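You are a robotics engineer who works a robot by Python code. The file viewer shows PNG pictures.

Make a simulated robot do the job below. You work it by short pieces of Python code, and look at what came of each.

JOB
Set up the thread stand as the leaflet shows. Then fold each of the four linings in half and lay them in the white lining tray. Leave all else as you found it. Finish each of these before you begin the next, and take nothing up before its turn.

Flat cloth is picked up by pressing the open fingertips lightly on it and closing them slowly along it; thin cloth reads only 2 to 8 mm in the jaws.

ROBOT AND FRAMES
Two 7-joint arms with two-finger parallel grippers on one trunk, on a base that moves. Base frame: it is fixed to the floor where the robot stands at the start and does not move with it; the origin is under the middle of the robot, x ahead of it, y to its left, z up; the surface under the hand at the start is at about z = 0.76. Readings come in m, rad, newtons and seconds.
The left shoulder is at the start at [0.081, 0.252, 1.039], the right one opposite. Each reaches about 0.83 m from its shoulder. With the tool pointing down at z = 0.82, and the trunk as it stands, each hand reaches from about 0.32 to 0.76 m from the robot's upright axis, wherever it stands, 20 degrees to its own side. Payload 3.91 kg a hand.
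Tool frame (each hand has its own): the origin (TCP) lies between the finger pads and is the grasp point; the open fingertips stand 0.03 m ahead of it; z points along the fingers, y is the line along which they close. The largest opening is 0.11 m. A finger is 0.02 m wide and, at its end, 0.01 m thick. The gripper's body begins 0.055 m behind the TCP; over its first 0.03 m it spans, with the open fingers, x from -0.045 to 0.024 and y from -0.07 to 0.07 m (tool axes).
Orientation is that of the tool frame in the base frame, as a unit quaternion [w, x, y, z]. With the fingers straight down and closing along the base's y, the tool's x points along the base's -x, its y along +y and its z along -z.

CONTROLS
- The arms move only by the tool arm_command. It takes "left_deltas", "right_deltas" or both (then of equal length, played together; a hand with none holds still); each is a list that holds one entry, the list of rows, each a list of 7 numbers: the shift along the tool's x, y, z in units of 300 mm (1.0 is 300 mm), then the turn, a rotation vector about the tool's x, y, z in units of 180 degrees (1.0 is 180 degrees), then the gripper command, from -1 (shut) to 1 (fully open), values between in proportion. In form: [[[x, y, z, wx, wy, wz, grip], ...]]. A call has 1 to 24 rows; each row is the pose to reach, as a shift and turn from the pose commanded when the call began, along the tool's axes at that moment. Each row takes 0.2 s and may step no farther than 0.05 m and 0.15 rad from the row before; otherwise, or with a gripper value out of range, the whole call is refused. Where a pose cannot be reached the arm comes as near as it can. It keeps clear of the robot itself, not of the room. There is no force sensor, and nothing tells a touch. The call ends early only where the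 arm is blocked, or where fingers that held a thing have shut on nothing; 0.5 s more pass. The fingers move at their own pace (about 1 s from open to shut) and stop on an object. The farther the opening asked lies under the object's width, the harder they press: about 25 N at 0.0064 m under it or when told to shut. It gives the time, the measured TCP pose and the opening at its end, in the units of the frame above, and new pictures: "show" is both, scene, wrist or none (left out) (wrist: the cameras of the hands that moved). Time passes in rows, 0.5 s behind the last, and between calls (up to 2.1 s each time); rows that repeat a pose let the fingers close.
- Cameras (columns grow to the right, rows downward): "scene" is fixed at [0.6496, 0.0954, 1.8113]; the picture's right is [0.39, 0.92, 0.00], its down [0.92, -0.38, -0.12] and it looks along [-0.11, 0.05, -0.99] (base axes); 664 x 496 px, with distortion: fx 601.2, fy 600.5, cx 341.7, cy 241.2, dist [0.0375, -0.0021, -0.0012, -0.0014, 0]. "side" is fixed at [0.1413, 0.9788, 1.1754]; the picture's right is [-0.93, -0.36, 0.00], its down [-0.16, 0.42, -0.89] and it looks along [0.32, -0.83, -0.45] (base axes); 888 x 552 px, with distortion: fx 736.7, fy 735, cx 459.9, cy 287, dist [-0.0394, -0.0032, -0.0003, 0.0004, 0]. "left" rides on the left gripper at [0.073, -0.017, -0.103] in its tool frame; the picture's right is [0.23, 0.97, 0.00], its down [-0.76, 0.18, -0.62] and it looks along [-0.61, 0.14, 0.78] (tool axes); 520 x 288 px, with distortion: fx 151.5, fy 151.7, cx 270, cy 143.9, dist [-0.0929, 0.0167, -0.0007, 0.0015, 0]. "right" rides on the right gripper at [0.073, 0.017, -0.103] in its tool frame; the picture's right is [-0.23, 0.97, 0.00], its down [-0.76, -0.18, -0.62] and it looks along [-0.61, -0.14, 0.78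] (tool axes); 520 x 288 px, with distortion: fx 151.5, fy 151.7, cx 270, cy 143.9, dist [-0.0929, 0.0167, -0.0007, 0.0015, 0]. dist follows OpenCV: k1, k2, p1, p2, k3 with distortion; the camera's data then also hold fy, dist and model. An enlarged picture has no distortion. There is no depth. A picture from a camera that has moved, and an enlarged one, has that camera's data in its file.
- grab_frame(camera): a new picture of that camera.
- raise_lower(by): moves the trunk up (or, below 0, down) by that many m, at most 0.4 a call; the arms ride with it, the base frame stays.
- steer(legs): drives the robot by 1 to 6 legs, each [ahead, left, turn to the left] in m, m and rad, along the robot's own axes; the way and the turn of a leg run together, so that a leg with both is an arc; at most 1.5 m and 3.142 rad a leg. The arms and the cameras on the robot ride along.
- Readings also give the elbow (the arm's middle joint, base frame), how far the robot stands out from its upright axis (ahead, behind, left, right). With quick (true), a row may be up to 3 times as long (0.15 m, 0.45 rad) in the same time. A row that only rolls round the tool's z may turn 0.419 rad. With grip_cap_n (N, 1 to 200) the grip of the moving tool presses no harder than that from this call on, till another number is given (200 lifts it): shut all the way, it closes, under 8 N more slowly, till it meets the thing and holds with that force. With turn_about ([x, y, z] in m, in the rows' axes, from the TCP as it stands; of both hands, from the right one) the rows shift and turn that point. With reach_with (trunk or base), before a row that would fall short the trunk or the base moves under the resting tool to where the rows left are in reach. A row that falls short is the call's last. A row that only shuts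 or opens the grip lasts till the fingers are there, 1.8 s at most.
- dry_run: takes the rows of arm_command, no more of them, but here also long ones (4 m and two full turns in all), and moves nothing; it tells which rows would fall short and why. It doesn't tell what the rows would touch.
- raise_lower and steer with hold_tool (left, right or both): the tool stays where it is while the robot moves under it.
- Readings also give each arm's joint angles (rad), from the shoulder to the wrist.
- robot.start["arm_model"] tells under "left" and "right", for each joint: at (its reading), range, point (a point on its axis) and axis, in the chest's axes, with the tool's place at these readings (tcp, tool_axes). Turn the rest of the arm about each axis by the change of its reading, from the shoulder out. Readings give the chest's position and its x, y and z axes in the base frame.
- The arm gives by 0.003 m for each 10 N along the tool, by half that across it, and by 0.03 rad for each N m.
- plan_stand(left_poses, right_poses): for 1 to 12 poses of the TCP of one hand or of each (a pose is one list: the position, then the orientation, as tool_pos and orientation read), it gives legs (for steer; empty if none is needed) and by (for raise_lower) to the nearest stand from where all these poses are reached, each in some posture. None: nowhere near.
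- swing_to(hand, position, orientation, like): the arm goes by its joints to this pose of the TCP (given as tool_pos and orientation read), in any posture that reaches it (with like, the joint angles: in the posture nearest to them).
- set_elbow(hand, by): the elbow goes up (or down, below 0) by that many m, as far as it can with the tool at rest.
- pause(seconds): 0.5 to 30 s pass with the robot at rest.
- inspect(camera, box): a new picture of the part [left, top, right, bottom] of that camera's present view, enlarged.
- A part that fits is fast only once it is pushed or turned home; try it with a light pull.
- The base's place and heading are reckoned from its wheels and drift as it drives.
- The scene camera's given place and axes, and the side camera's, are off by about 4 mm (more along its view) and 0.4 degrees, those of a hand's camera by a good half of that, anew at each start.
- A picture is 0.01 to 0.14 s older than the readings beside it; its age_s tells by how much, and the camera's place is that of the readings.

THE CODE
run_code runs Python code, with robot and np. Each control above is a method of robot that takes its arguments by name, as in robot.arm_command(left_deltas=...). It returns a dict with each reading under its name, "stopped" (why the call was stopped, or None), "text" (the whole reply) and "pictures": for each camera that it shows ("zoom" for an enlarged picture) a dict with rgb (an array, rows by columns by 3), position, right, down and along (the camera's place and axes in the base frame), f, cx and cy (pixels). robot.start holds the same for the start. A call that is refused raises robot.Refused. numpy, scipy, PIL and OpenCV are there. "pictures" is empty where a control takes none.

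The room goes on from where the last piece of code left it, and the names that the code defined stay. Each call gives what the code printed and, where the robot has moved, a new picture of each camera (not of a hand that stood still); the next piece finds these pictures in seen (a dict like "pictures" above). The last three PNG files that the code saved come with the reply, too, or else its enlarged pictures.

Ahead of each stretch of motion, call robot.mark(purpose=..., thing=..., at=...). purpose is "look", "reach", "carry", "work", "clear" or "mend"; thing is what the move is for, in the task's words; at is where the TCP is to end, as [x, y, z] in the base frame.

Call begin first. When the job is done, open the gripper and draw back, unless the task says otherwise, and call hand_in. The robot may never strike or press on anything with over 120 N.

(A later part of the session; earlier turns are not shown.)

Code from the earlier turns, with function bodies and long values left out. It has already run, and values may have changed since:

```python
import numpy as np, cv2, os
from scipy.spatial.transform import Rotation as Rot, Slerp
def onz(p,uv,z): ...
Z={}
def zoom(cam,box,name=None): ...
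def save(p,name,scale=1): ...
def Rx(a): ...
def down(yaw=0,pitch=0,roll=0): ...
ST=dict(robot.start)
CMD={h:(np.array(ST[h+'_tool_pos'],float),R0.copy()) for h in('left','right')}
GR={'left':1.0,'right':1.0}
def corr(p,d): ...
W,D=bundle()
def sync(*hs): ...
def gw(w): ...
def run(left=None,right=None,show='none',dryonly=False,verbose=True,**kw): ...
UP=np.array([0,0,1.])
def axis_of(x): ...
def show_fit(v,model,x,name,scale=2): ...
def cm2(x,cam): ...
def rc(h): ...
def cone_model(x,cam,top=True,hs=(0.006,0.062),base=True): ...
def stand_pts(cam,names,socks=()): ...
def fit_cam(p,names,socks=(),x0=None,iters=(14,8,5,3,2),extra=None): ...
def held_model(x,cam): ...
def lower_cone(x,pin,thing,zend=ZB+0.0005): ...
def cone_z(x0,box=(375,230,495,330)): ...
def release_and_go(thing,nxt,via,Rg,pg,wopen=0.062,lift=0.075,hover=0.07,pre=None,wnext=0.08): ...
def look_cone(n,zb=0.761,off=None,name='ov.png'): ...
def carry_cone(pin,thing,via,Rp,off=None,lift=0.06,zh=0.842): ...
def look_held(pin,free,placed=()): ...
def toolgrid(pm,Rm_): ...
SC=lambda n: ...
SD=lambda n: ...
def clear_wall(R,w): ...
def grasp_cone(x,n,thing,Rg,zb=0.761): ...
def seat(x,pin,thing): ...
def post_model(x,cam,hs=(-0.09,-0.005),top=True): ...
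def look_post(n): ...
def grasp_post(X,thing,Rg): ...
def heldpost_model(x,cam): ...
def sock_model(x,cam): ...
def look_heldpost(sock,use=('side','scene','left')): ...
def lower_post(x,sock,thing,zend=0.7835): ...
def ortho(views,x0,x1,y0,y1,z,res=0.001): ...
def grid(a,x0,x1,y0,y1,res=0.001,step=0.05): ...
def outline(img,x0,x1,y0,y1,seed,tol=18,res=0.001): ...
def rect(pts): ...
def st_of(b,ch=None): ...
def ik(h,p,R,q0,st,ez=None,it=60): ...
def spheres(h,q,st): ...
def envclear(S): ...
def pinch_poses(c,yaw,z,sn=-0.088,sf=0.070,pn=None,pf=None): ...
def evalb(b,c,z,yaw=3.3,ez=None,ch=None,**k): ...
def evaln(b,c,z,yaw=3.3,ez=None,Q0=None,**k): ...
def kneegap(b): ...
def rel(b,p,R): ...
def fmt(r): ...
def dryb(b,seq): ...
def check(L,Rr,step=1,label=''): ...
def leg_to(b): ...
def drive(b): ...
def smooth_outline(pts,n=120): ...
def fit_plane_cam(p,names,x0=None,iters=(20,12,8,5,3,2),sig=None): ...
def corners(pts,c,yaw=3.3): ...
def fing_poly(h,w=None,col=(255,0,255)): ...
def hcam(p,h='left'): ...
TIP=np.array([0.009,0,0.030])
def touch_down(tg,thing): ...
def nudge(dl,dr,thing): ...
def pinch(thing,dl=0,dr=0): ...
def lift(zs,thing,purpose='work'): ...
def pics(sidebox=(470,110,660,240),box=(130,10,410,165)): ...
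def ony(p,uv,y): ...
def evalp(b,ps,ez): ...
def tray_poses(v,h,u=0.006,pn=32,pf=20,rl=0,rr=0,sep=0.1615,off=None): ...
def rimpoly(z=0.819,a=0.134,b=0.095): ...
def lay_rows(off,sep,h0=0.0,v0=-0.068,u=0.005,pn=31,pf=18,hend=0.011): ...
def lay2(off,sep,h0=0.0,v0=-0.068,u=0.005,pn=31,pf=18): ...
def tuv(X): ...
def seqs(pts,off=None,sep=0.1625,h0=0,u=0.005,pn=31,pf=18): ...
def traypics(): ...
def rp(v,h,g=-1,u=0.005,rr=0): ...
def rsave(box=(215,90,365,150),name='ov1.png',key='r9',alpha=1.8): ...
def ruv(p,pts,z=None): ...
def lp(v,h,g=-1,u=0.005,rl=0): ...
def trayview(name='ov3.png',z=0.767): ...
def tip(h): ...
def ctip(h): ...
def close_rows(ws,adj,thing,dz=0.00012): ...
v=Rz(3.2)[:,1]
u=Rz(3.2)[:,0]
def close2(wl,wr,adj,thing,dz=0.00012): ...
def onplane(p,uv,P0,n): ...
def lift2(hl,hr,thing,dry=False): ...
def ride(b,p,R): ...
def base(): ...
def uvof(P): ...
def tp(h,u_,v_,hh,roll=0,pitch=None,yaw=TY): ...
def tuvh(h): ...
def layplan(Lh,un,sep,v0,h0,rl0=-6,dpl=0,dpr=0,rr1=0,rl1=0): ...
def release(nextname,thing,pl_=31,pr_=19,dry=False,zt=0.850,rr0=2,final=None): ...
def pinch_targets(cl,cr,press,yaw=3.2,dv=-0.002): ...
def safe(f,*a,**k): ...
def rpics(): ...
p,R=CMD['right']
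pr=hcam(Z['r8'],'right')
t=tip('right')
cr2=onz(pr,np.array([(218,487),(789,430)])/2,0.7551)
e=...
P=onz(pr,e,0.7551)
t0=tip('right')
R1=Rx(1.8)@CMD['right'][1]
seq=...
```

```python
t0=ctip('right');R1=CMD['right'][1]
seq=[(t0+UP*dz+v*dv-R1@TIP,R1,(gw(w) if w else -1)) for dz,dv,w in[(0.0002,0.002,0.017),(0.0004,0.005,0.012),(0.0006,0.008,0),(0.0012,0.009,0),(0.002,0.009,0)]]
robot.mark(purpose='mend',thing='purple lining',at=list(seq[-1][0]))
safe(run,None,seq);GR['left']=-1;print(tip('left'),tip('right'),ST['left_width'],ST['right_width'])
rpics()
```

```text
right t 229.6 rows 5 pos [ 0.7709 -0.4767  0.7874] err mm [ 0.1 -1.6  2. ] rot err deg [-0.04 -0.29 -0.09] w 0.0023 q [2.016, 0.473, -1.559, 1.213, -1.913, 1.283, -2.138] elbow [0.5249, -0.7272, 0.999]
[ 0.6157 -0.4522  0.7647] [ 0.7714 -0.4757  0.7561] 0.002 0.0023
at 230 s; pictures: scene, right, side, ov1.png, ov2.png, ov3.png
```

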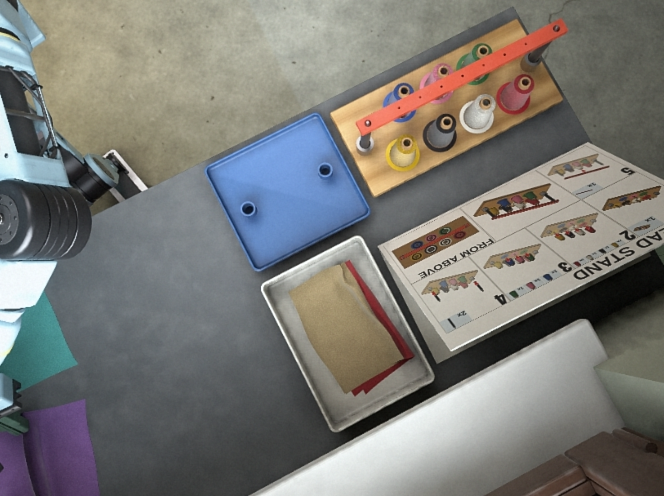

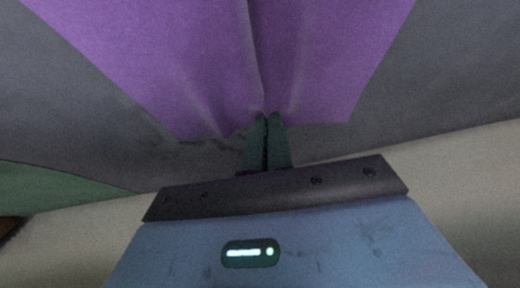

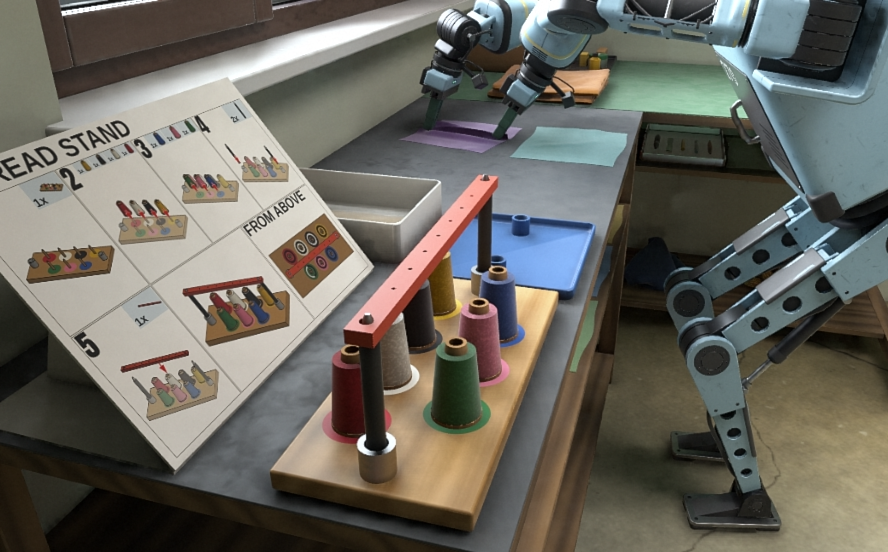

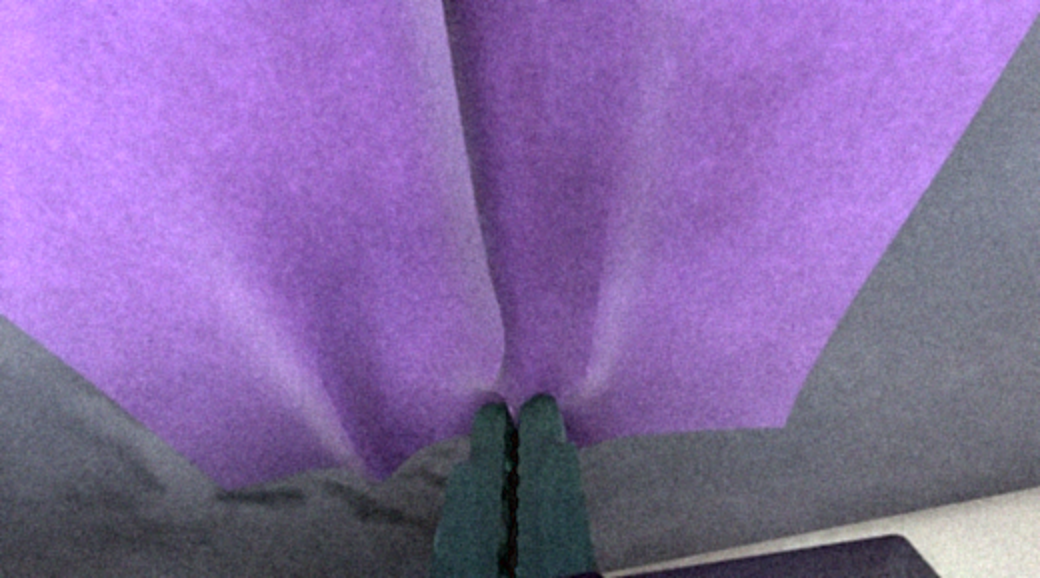

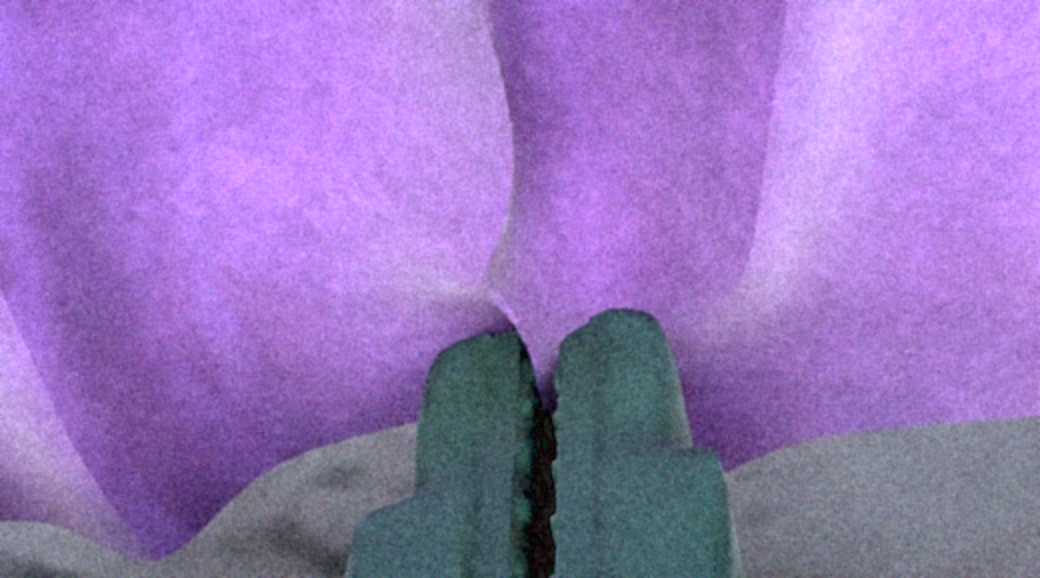

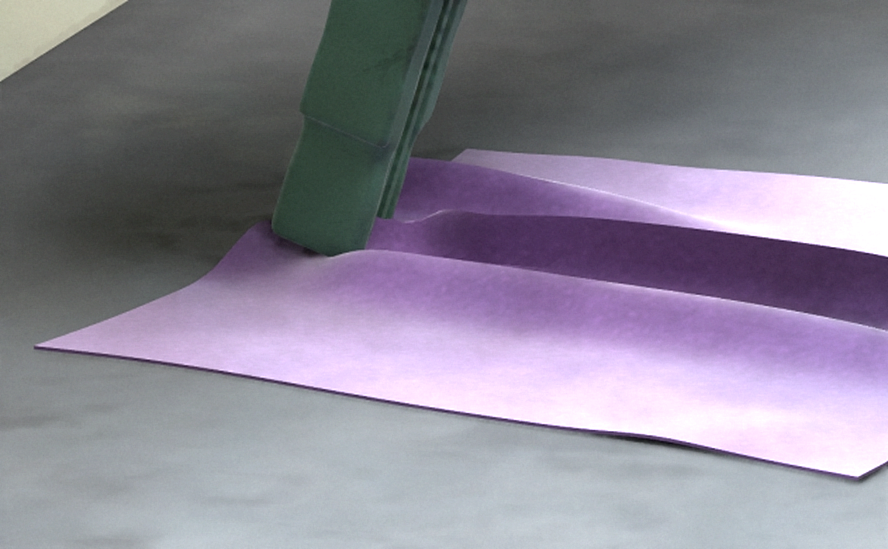

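```python
t0=tip('right');t0[2]=0.7553
for pt in(10,7,4):
    R1=Rx(0.8)@down(3.2,pt);R0_=CMD['right'][1]
    tt=t0-u*0.008-v*0.015
    check([(*CMD['left'],-1)],[(tt-R1@TIP,R1,0),(tt+UP*0.006-R1@TIP,R1,0)],label=str(pt))
print(np.degrees(Rot.from_matrix(CMD['right'][1]@down(3.2,17).T).as_rotvec()))
```

```text
10 {'-err': (-0.0, 0), 'bar': (0.379, 0), 'sill': (0.056, 0), 'leaf': (0.45, 0), 'arms': (0.04, 0)} end q {'left': array([ 2.3 , -0.17, -1.99,  1.43,  1.2 , -1.1 ,  1.57]), 'right': array([ 2.03,  0.46, -1.54,  1.11, -1.79,  1.38, -2.26])} elbows [array([ 0.398, -0.197,  1.075]), array([ 0.525, -0.721,  1.003])]
7 {'-err': (-0.0, 0), 'bar': (0.379, 0), 'sill': (0.044, 0), 'leaf': (0.45, 0), 'arms': (0.046, 0)} end q {'left': array([ 2.3 , -0.17, -1.99,  1.43,  1.2 , -1.1 ,  1.57]), 'right': array([ 2.03,  0.42, -1.53,  1.03, -1.74,  1.41, -2.32])} elbows [array([ 0.398, -0.197,  1.075]), array([ 0.526, -0.71 ,  1.004])]
4 {'-err': (-0.0, 0), 'bar': (0.379, 0), 'sill': (0.033, 0), 'leaf': (0.45, 0), 'arms': (0.053, 0)} end q {'left': array([ 2.3 , -0.17, -1.99,  1.43,  1.2 , -1.1 ,  1.57]), 'right': array([ 2.04,  0.39, -1.53,  0.95, -1.7 ,  1.44, -2.37])} elbows [array([ 0.398, -0.197,  1.075]), array([ 0.527, -0.698,  1.005])]
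[ 1.8066 -0.3777 -0.0773]
at 230 s; pictures: none, as the robot has not moved
```

```python
seq=[]
for dz,du,dv,pt,w in[(0.002,0,-0.003,17,0.014),(0.005,-0.002,-0.009,14,0.026),(0.006,-0.006,-0.014,10,0.033),(0.003,-0.008,-0.015,7,0.033),(-0.0005,-0.008,-0.015,7,0.033),(-0.003,-0.008,-0.015,7,0.033)]:
    R1=Rx(0.8)@down(3.2,pt);seq.append((t0+UP*dz+u*du+v*dv-R1@TIP,R1,gw(w)))
assert 'every row' in run(None,seq,dryonly=True)
robot.mark(purpose='mend',thing='purple lining',at=list(seq[-1][0]))
safe(run,None,seq);GR['left']=-1;print(tip('left'),tip('right'),ST['left_width'],ST['right_width'])
rpics()
```

```text
dry 6 rows: every row is in reach
right t 231.0 rows 6 pos [ 0.7697 -0.4906  0.7865] err mm [0.2 0.7 3.3] rot err deg [ 0.05 -0.2  -0.17] w 0.0328 q [2.019, 0.424, -1.525, 1.033, -1.756, 1.401, -2.311] elbow [0.5267, -0.71, 1.0003]
[ 0.6157 -0.4522  0.7647] [ 0.7645 -0.4904  0.7556] 0.002 0.0328
at 231 s; pictures: scene, right, side, ov1.png, ov2.png, ov3.png
```

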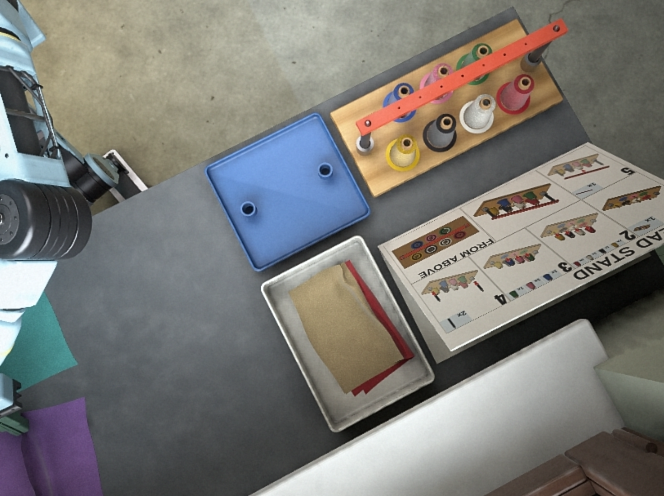

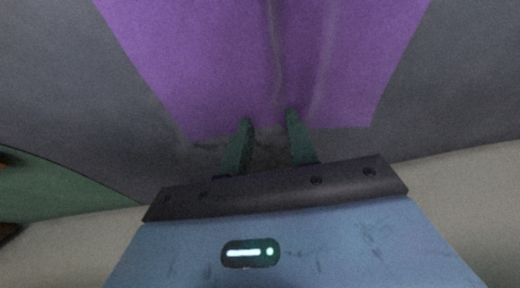

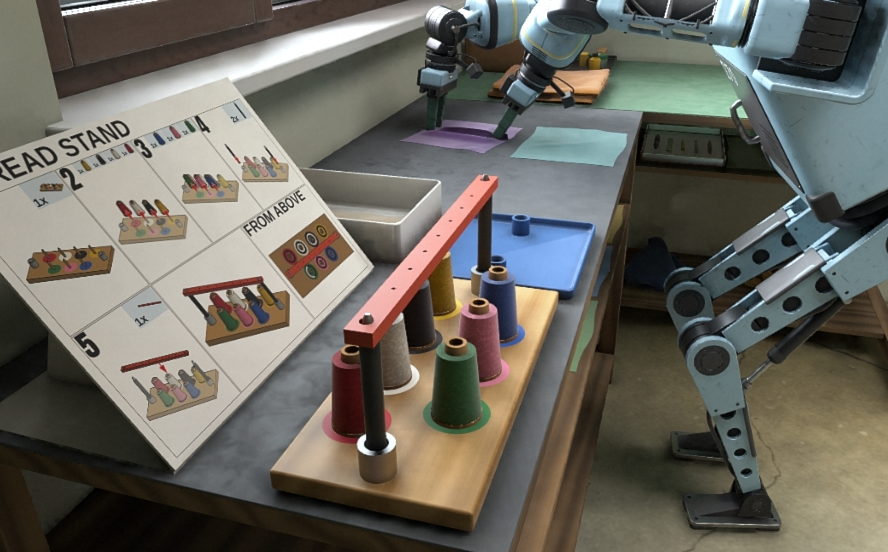

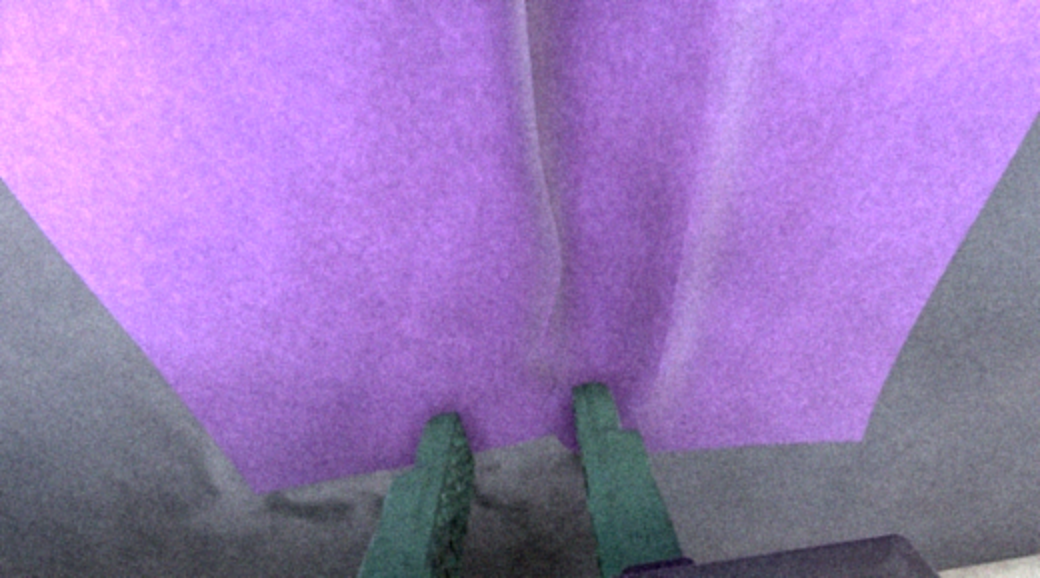

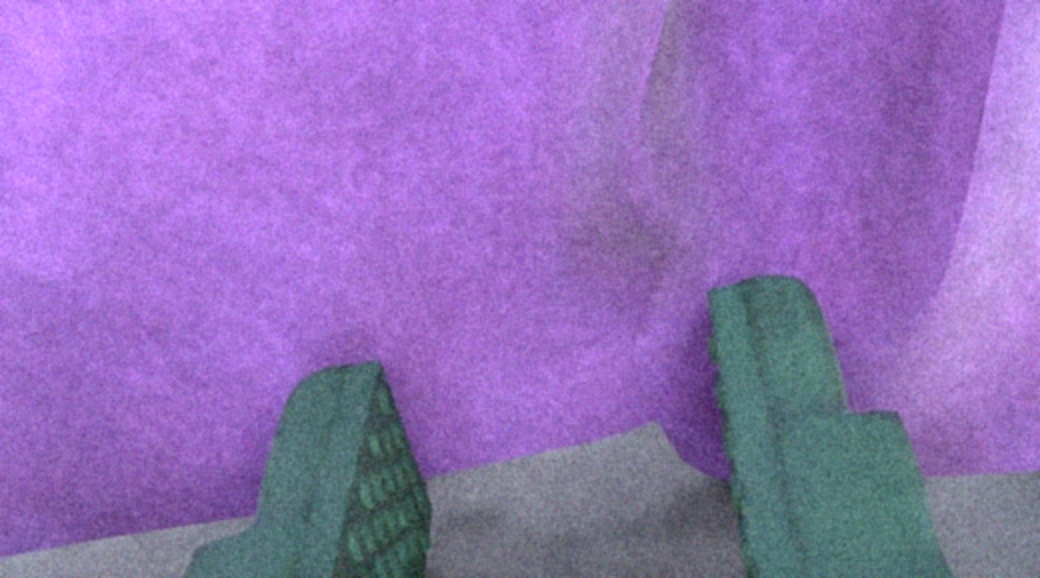

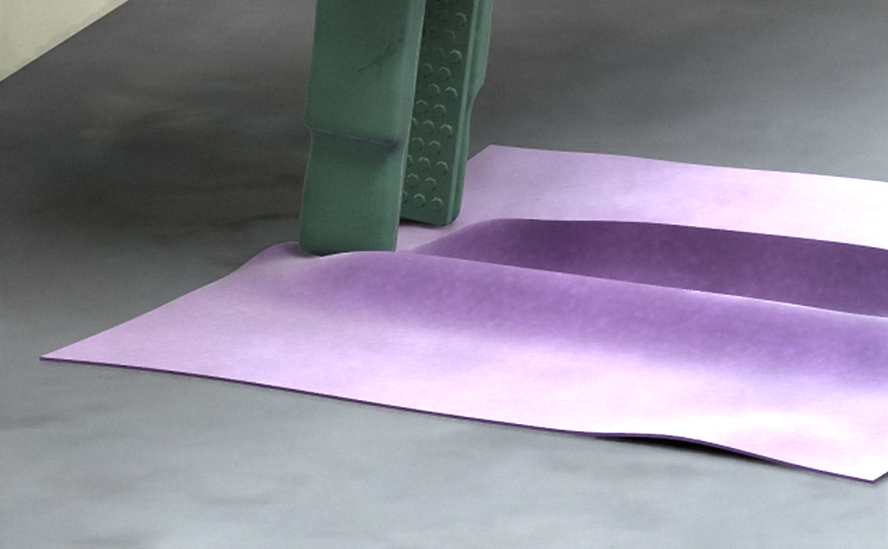

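```python
pr=hcam(Z['r8'],'right');t=tip('right')
e=np.array([(258,494),(330,480),(412,467),(478,452),(553,436),(565,448),(578,452),(652,453),(700,450),(780,443),(864,441)])/2
P=onz(pr,e,0.7553);print(np.round(np.c_[(P-t)@u,(P-t)@v]*1000,1).tolist())
save(cv2.convertScaleAbs(zoom('side',[412,115,452,140],'sd9')['rgb'],alpha=2.0,beta=0),'ov3.png')
save(cv2.convertScaleAbs(zoom('right',[260,95,320,135],'r9')['rgb'],alpha=2.5,beta=-30),'ov2.png',2)
```

```text
[[14.0, -93.2], [14.6, -66.9], [16.5, -38.6], [16.1, -15.8], [16.1, 8.8], [21.9, 11.7], [24.7, 15.5], [31.7, 39.2], [34.7, 54.8], [38.7, 80.7], [45.4, 108.2]]
at 231 s; pictures: ov3.png, ov2.png
```

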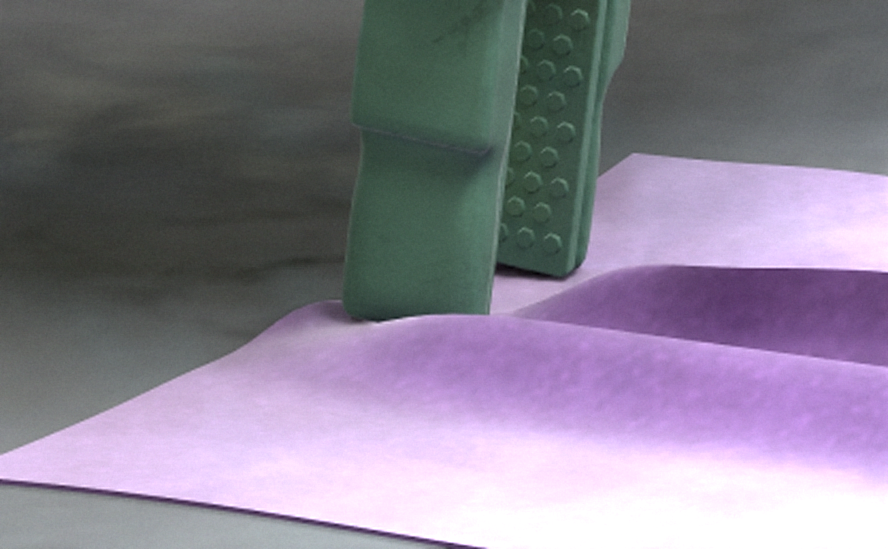

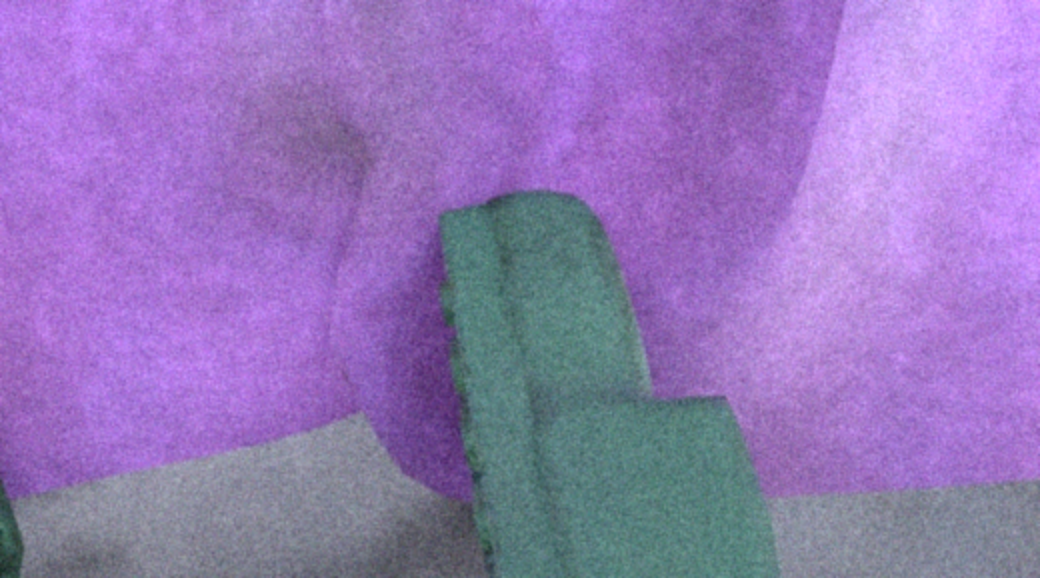

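```python
t0=tip('right');t0[2]=0.7555
seq=[]
for dz,du,dv,pt,w in[(0.004,0,0.0,7,0.035),(0.009,-0.004,0.008,5,0.044),(0.009,-0.008,0.016,3,0.049),(0.004,-0.009,0.0186,2,0.049),(-0.0005,-0.009,0.0186,2,0.049),(-0.0028,-0.009,0.0186,2,0.049),
                     (-0.0028,-0.009,0.022,2,0.056),(-0.0028,-0.009,0.0265,2,0.065),(-0.0028,-0.009,0.031,2,0.074),(-0.0028,-0.009,0.0355,2,0.083),(-0.0028,-0.009,0.039,2,0.090),(-0.0026,-0.009,0.041,2,0.094)]:
    R1=Rx(0.3)@down(3.2,pt);seq.append((t0+UP*dz+u*du+v*dv-R1@TIP,R1,gw(w)))
check([(*CMD['left'],-1)],seq)
assert 'every row' in run(None,seq,dryonly=True)
robot.mark(purpose='mend',thing='purple lining',at=list(seq[-1][0]))
safe(run,None,seq);GR['left']=-1;print(tip('left'),tip('right'),ST['left_width'],ST['right_width'])
rpics()
```

```text
{'-err': (-0.0, 0), 'bar': (0.379, 0), 'sill': (0.033, 3), 'leaf': (0.45, 0), 'arms': (0.044, 5)} end q {'left': array([ 2.3 , -0.17, -1.99,  1.43,  1.2 , -1.1 ,  1.57]), 'right': array([ 2.02,  0.26, -1.52,  0.83, -1.7 ,  1.47, -2.37])} elbows [array([ 0.398, -0.197,  1.075]), array([ 0.525, -0.656,  0.999])]
dry 12 rows: every row is in reach
right t 234.1 rows 12 pos [ 0.7617 -0.4487  0.7853] err mm [0.5 1.  2.1] rot err deg [-0.13  0.17  0.13] w 0.0937 q [2.025, 0.258, -1.515, 0.82, -1.698, 1.475, -2.374] elbow [0.526, -0.6551, 1.0001]
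[ 0.6157 -0.4521  0.7647] [ 0.7537 -0.4491  0.755 ] 0.002 0.0937
at 234 s; pictures: scene, right, side, ov1.png, ov2.png, ov3.png
```

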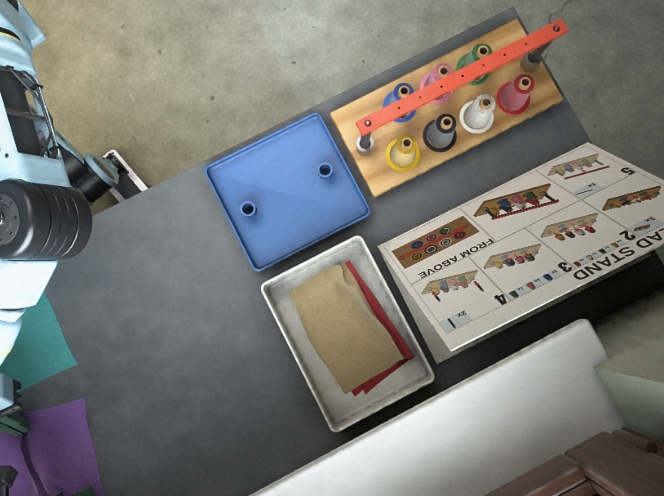

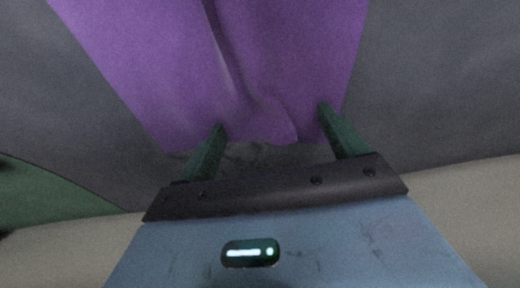

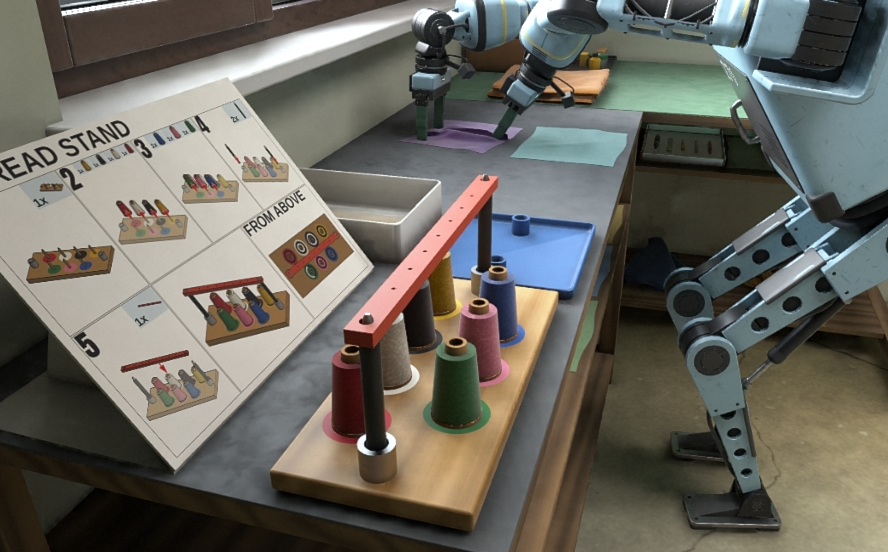

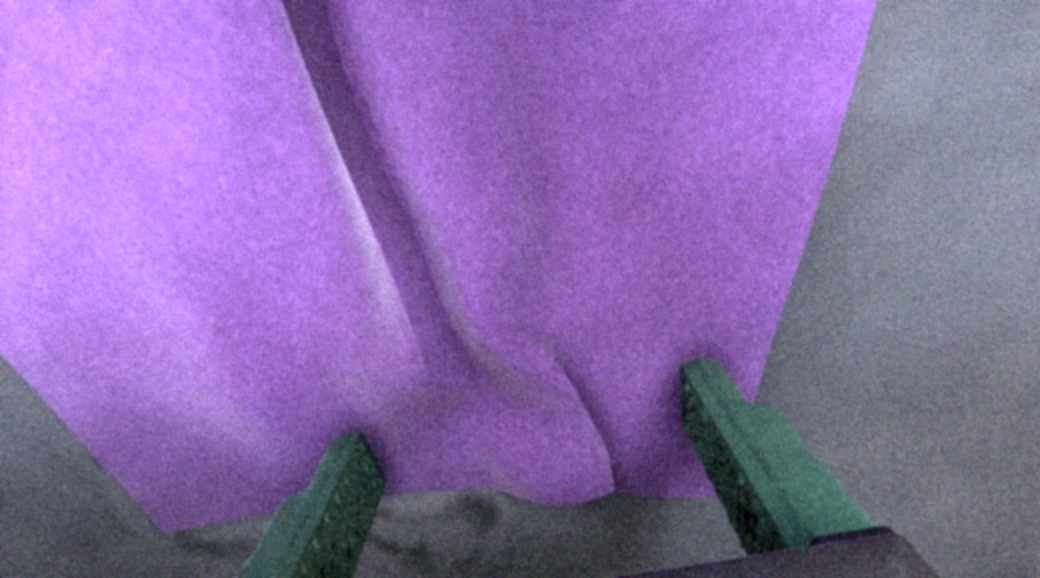

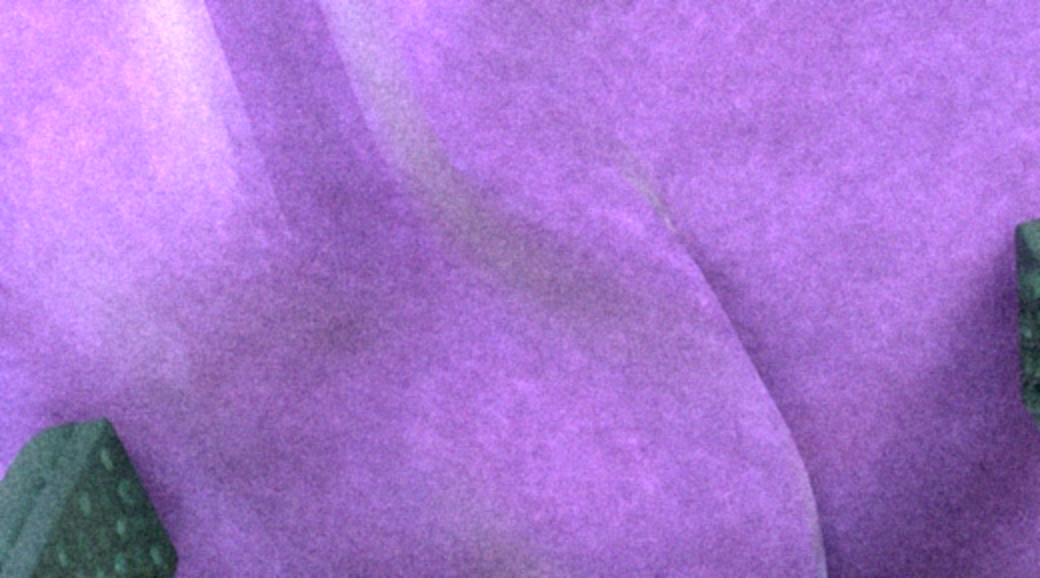

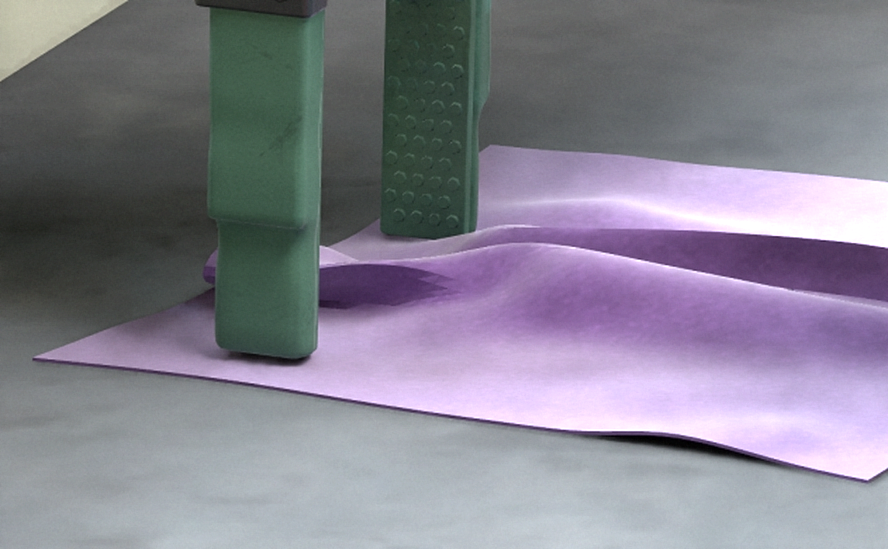

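```python
pr=hcam(Z['r8'],'right');t=tip('right')
e=np.array([(172,533),(270,513),(385,495),(440,491),(490,491),(520,499),(555,506),(590,499),(613,490),(660,494),(715,499),(756,400),(800,260),(876,5)])/2
P=onz(pr,e,0.7553);print(np.round(np.c_[(P-t)@u,(P-t)@v]*1000,1).tolist())
save(cv2.convertScaleAbs(zoom('side',[390,100,540,170],'sd9')['rgb'],alpha=1.8,beta=0),'ov3.png')
save(cv2.convertScaleAbs(zoom('scene',[0,370,160,495],'s9')['rgb'],alpha=2.4,beta=0),'ov2.png')
save(cv2.convertScaleAbs(zoom('right',[230,85,350,155],'r9')['rgb'],alpha=2.5,beta=-30),'ov1.png',2)
```

```text
[[23.0, -132.6], [22.6, -93.2], [24.4, -51.0], [27.1, -32.3], [31.1, -15.9], [37.0, -6.8], [42.9, 4.3], [42.6, 16.7], [40.5, 24.8], [46.1, 40.3], [52.9, 58.8], [16.1, 69.9], [-21.7, 77.8], [-65.4, 86.0]]
at 234 s; pictures: ov3.png, ov2.png, ov1.png
```

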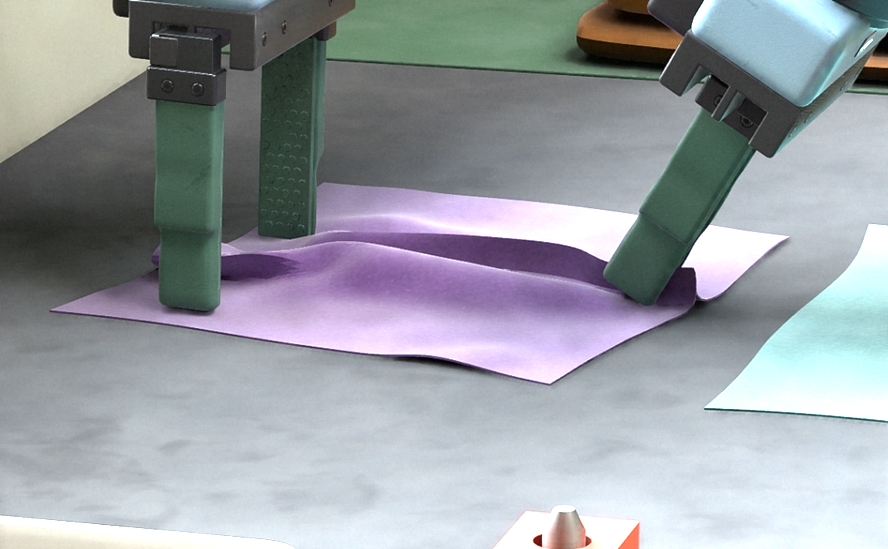

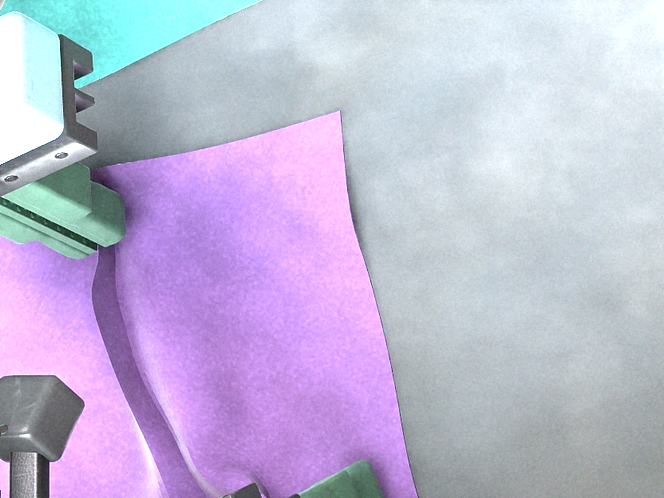

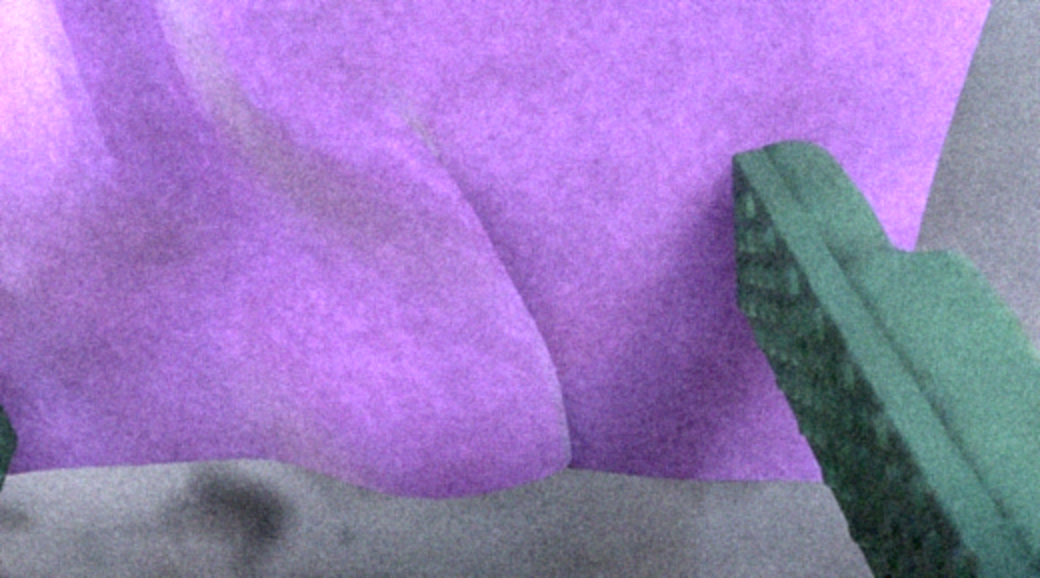

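```python
t0=tip('right');t0[2]=0.7553
seq=[]
for dz,du,dv,ro,w in[(-0.0012,0,0,-1.5,0.094),(-0.0006,0,0.001,-3,0.096),(-0.0005,-0.002,0.004,-3,0.102),(-0.0004,-0.004,0.009,-3,0.108),(-0.0004,-0.006,0.017,-3,0.110),(-0.0004,-0.008,0.026,-3,0.110),(-0.0004,-0.010,0.034,-3,0.110),(-0.0004,-0.011,0.039,-3,0.110)]:
    R1=Rx(ro)@down(3.2,2);seq.append((t0+UP*dz+u*du+v*dv-R1@TIP,R1,gw(w)))
check([(*CMD['left'],-1)],seq)
assert 'every row' in run(None,seq,dryonly=True)
robot.mark(purpose='mend',thing='purple lining',at=list(seq[-1][0]))
safe(run,None,seq);GR['left']=-1;print(tip('left'),tip('right'),ST['left_width'],ST['right_width'])
def rpics2():
    save(cv2.convertScaleAbs(zoom('right',[110,10,410,175],'r8')['rgb'],alpha=2.0,beta=-20),'ov1.png',2)
    save(cv2.convertScaleAbs(zoom('scene',[0,370,160,495],'s9')['rgb'],alpha=2.4,beta=0),'ov2.png')
    save(cv2.convertScaleAbs(zoom('side',[385,95,535,175],'sd9')['rgb'],alpha=1.8,beta=0),'ov3.png')
rpics2()
```

```text
{'-err': (-0.0, 0), 'bar': (0.379, 0), 'sill': (0.031, 1), 'leaf': (0.45, 0), 'arms': (0.014, 7)} end q {'left': array([ 2.3 , -0.18, -1.99,  1.43,  1.2 , -1.1 ,  1.57]), 'right': array([ 2.03,  0.13, -1.54,  0.72, -1.72,  1.51, -2.34])} elbows [array([ 0.398, -0.197,  1.075]), array([ 0.519, -0.611,  1.002])]
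dry 8 rows: every row is in reach
right t 236.2 rows 8 pos [ 0.7495 -0.4099  0.7873] err mm [ 1.  -1.2  2.2] rot err deg [ 0.53  0.32 -0.15] w 0.1093 q [2.037, 0.126, -1.536, 0.712, -1.712, 1.508, -2.344] elbow [0.5199, -0.6111, 1.0029]
[ 0.6157 -0.4522  0.7647] [ 0.7414 -0.4116  0.7571] 0.002 0.1093
at 236 s; pictures: scene, right, side, ov1.png, ov2.png, ov3.png
```

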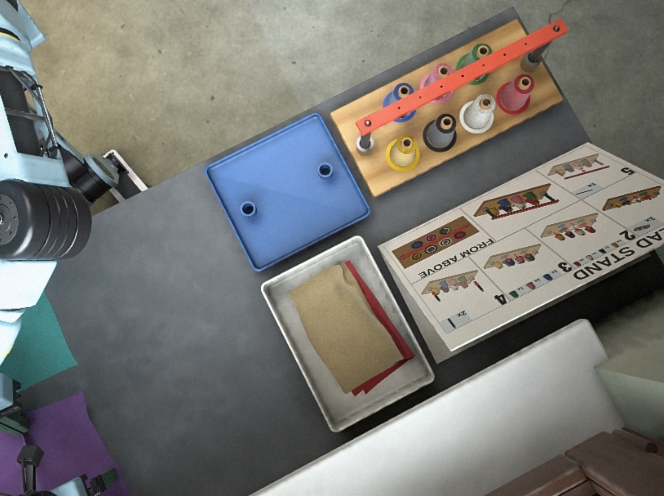

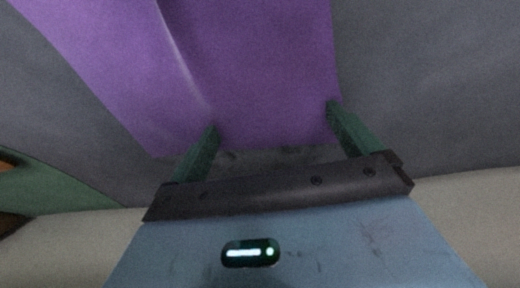

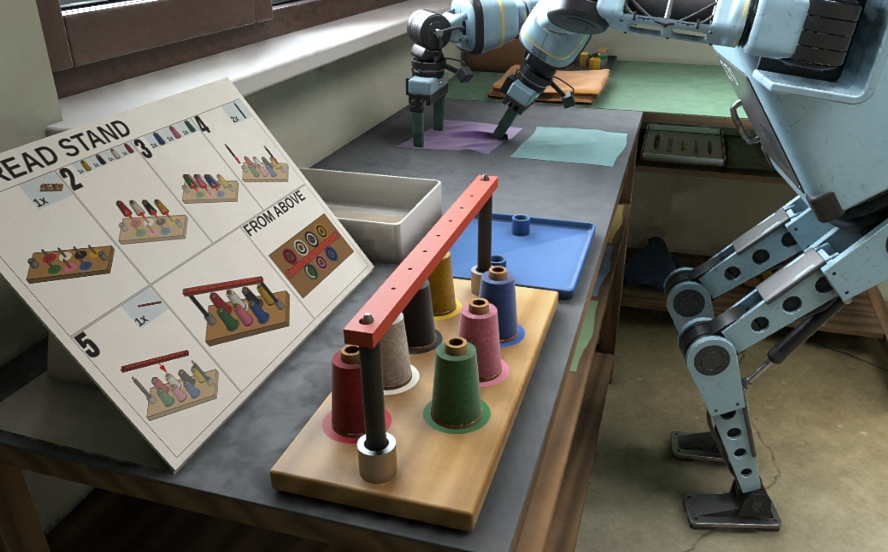

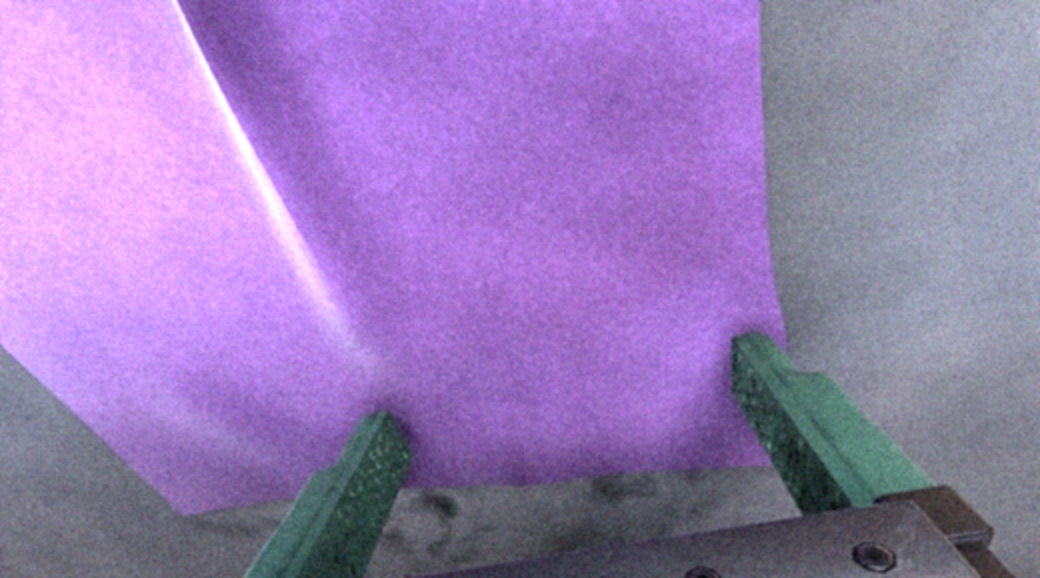

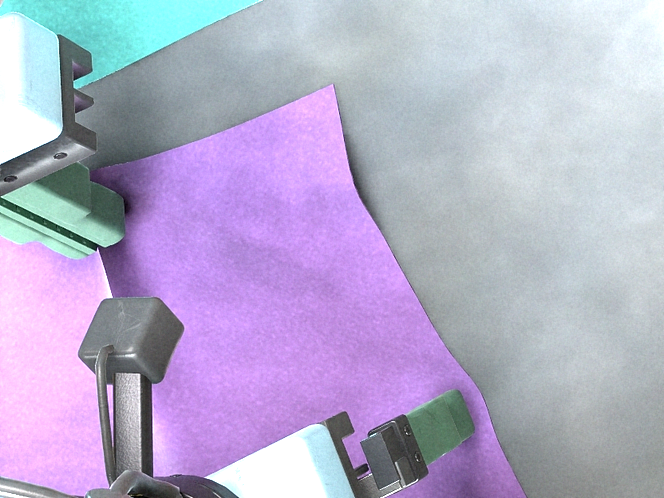

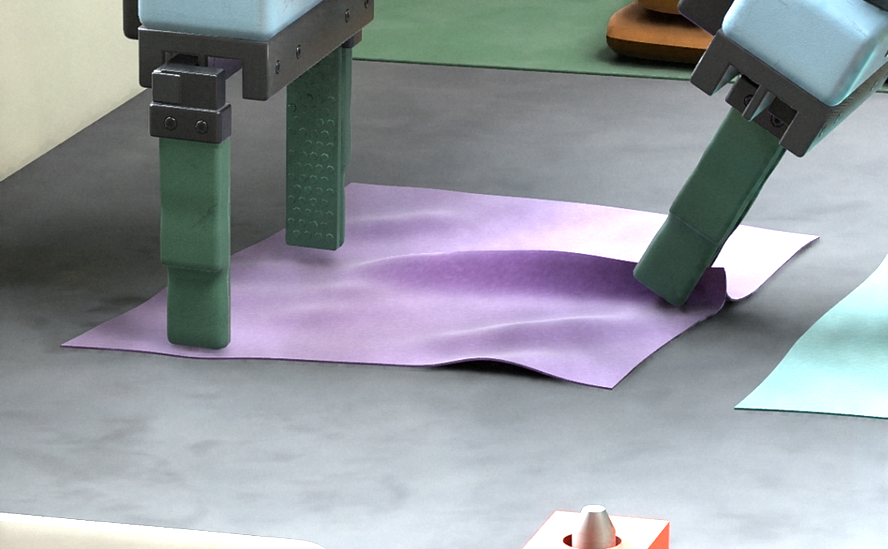

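```python
pr=hcam(Z['r8'],'right');t=tip('right')
e=np.array([(186,516),(295,499),(405,488),(480,487),(560,481),(640,471),(768,465),(787,340),(772,270),(761,5),(320,295),(250,155),(185,15)])/2
P=onz(pr,e,0.7553);print(np.round(np.c_[(P-t)@u,(P-t)@v]*1000,1).tolist())
sd=corr(Z['sd9'],D['side']);Q=onz(sd,np.array([(351,183),(62,346),(612,388),(819,237)],float),0.762);print(Q,np.linalg.norm(Q[0]-Q[1]),np.round(np.c_[(Q-t)@u,(Q-t)@v]*1000,1).tolist())
```

```text
[[33.1, -170.8], [33.4, -117.1], [36.8, -69.2], [42.2, -39.6], [45.3, -8.0], [46.4, 22.6], [52.7, 68.5], [3.6, 71.4], [-18.2, 65.9], [-71.4, 60.8], [-39.2, -59.4], [-73.2, -57.1], [-97.4, -54.4]]
[[ 0.7827 -0.5796  0.762 ]
 [ 0.789  -0.3338  0.762 ]
 [ 0.5965 -0.3523  0.762 ]
 [ 0.5889 -0.5642  0.762 ]] 0.24594922547049963 [[31.9, -170.0], [51.8, 75.1], [-141.3, 67.3], [-160.8, -143.8]]
at 236 s; pictures: none, as the robot has not moved
```

```python
t0=tip('right');t0[2]=0.7553
seq=[]
for dz,du,dv,ro,yw,w in[(0.008,0.001,-0.001,-2,3.2,0.105),(0.016,0.006,-0.014,-1,2.8,0.085),(0.018,0.011,-0.032,0,2.2,0.060),(0.015,0.014,-0.044,0,1.7,0.040),(0.009,0.015,-0.0485,0,1.5,0.031),(0.003,0.015,-0.049,0,1.5,0.031),(-0.001,0.015,-0.049,0,1.5,0.031),(-0.003,0.015,-0.049,0,1.5,0.031)]:
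    R1=Rx(ro)@down(yw,3);seq.append((t0+UP*dz+u*du+v*dv-R1@TIP,R1,gw(w)))
check([(*CMD['left'],-1)],seq)
assert 'every row' in run(None,seq,dryonly=True)
robot.mark(purpose='mend',thing='purple lining',at=list(seq[-1][0]))
safe(run,None,seq);GR['left']=-1;print(tip('left'),tip('right'),ST['left_width'],ST['right_width'])
rpics2()
```

```text
{'-err': (-0.0, 0), 'bar': (0.379, 0), 'sill': (0.031, 5), 'leaf': (0.45, 0), 'arms': (0.022, 0)} end q {'left': array([ 2.3 , -0.17, -1.99,  1.43,  1.2 , -1.1 ,  1.57]), 'right': array([ 2.02,  0.28, -1.52,  0.84, -1.71,  1.46, -2.34])} elbows [array([ 0.398, -0.197,  1.075]), array([ 0.526, -0.663,  0.999])]
dry 8 rows: every row is in reach
right t 237.9 rows 8 pos [ 0.7663 -0.4591  0.7853] err mm [-0.2  0.4  2.6] rot err deg [-0.05  0.02  0.33] w 0.031 q [2.025, 0.283, -1.52, 0.843, -1.712, 1.463, -2.346] elbow [0.5271, -0.6631, 0.9999]
[ 0.6157 -0.4522  0.7647] [ 0.7589 -0.4594  0.7549] 0.002 0.031
at 238 s; pictures: scene, right, side, ov1.png, ov2.png, ov3.png
```

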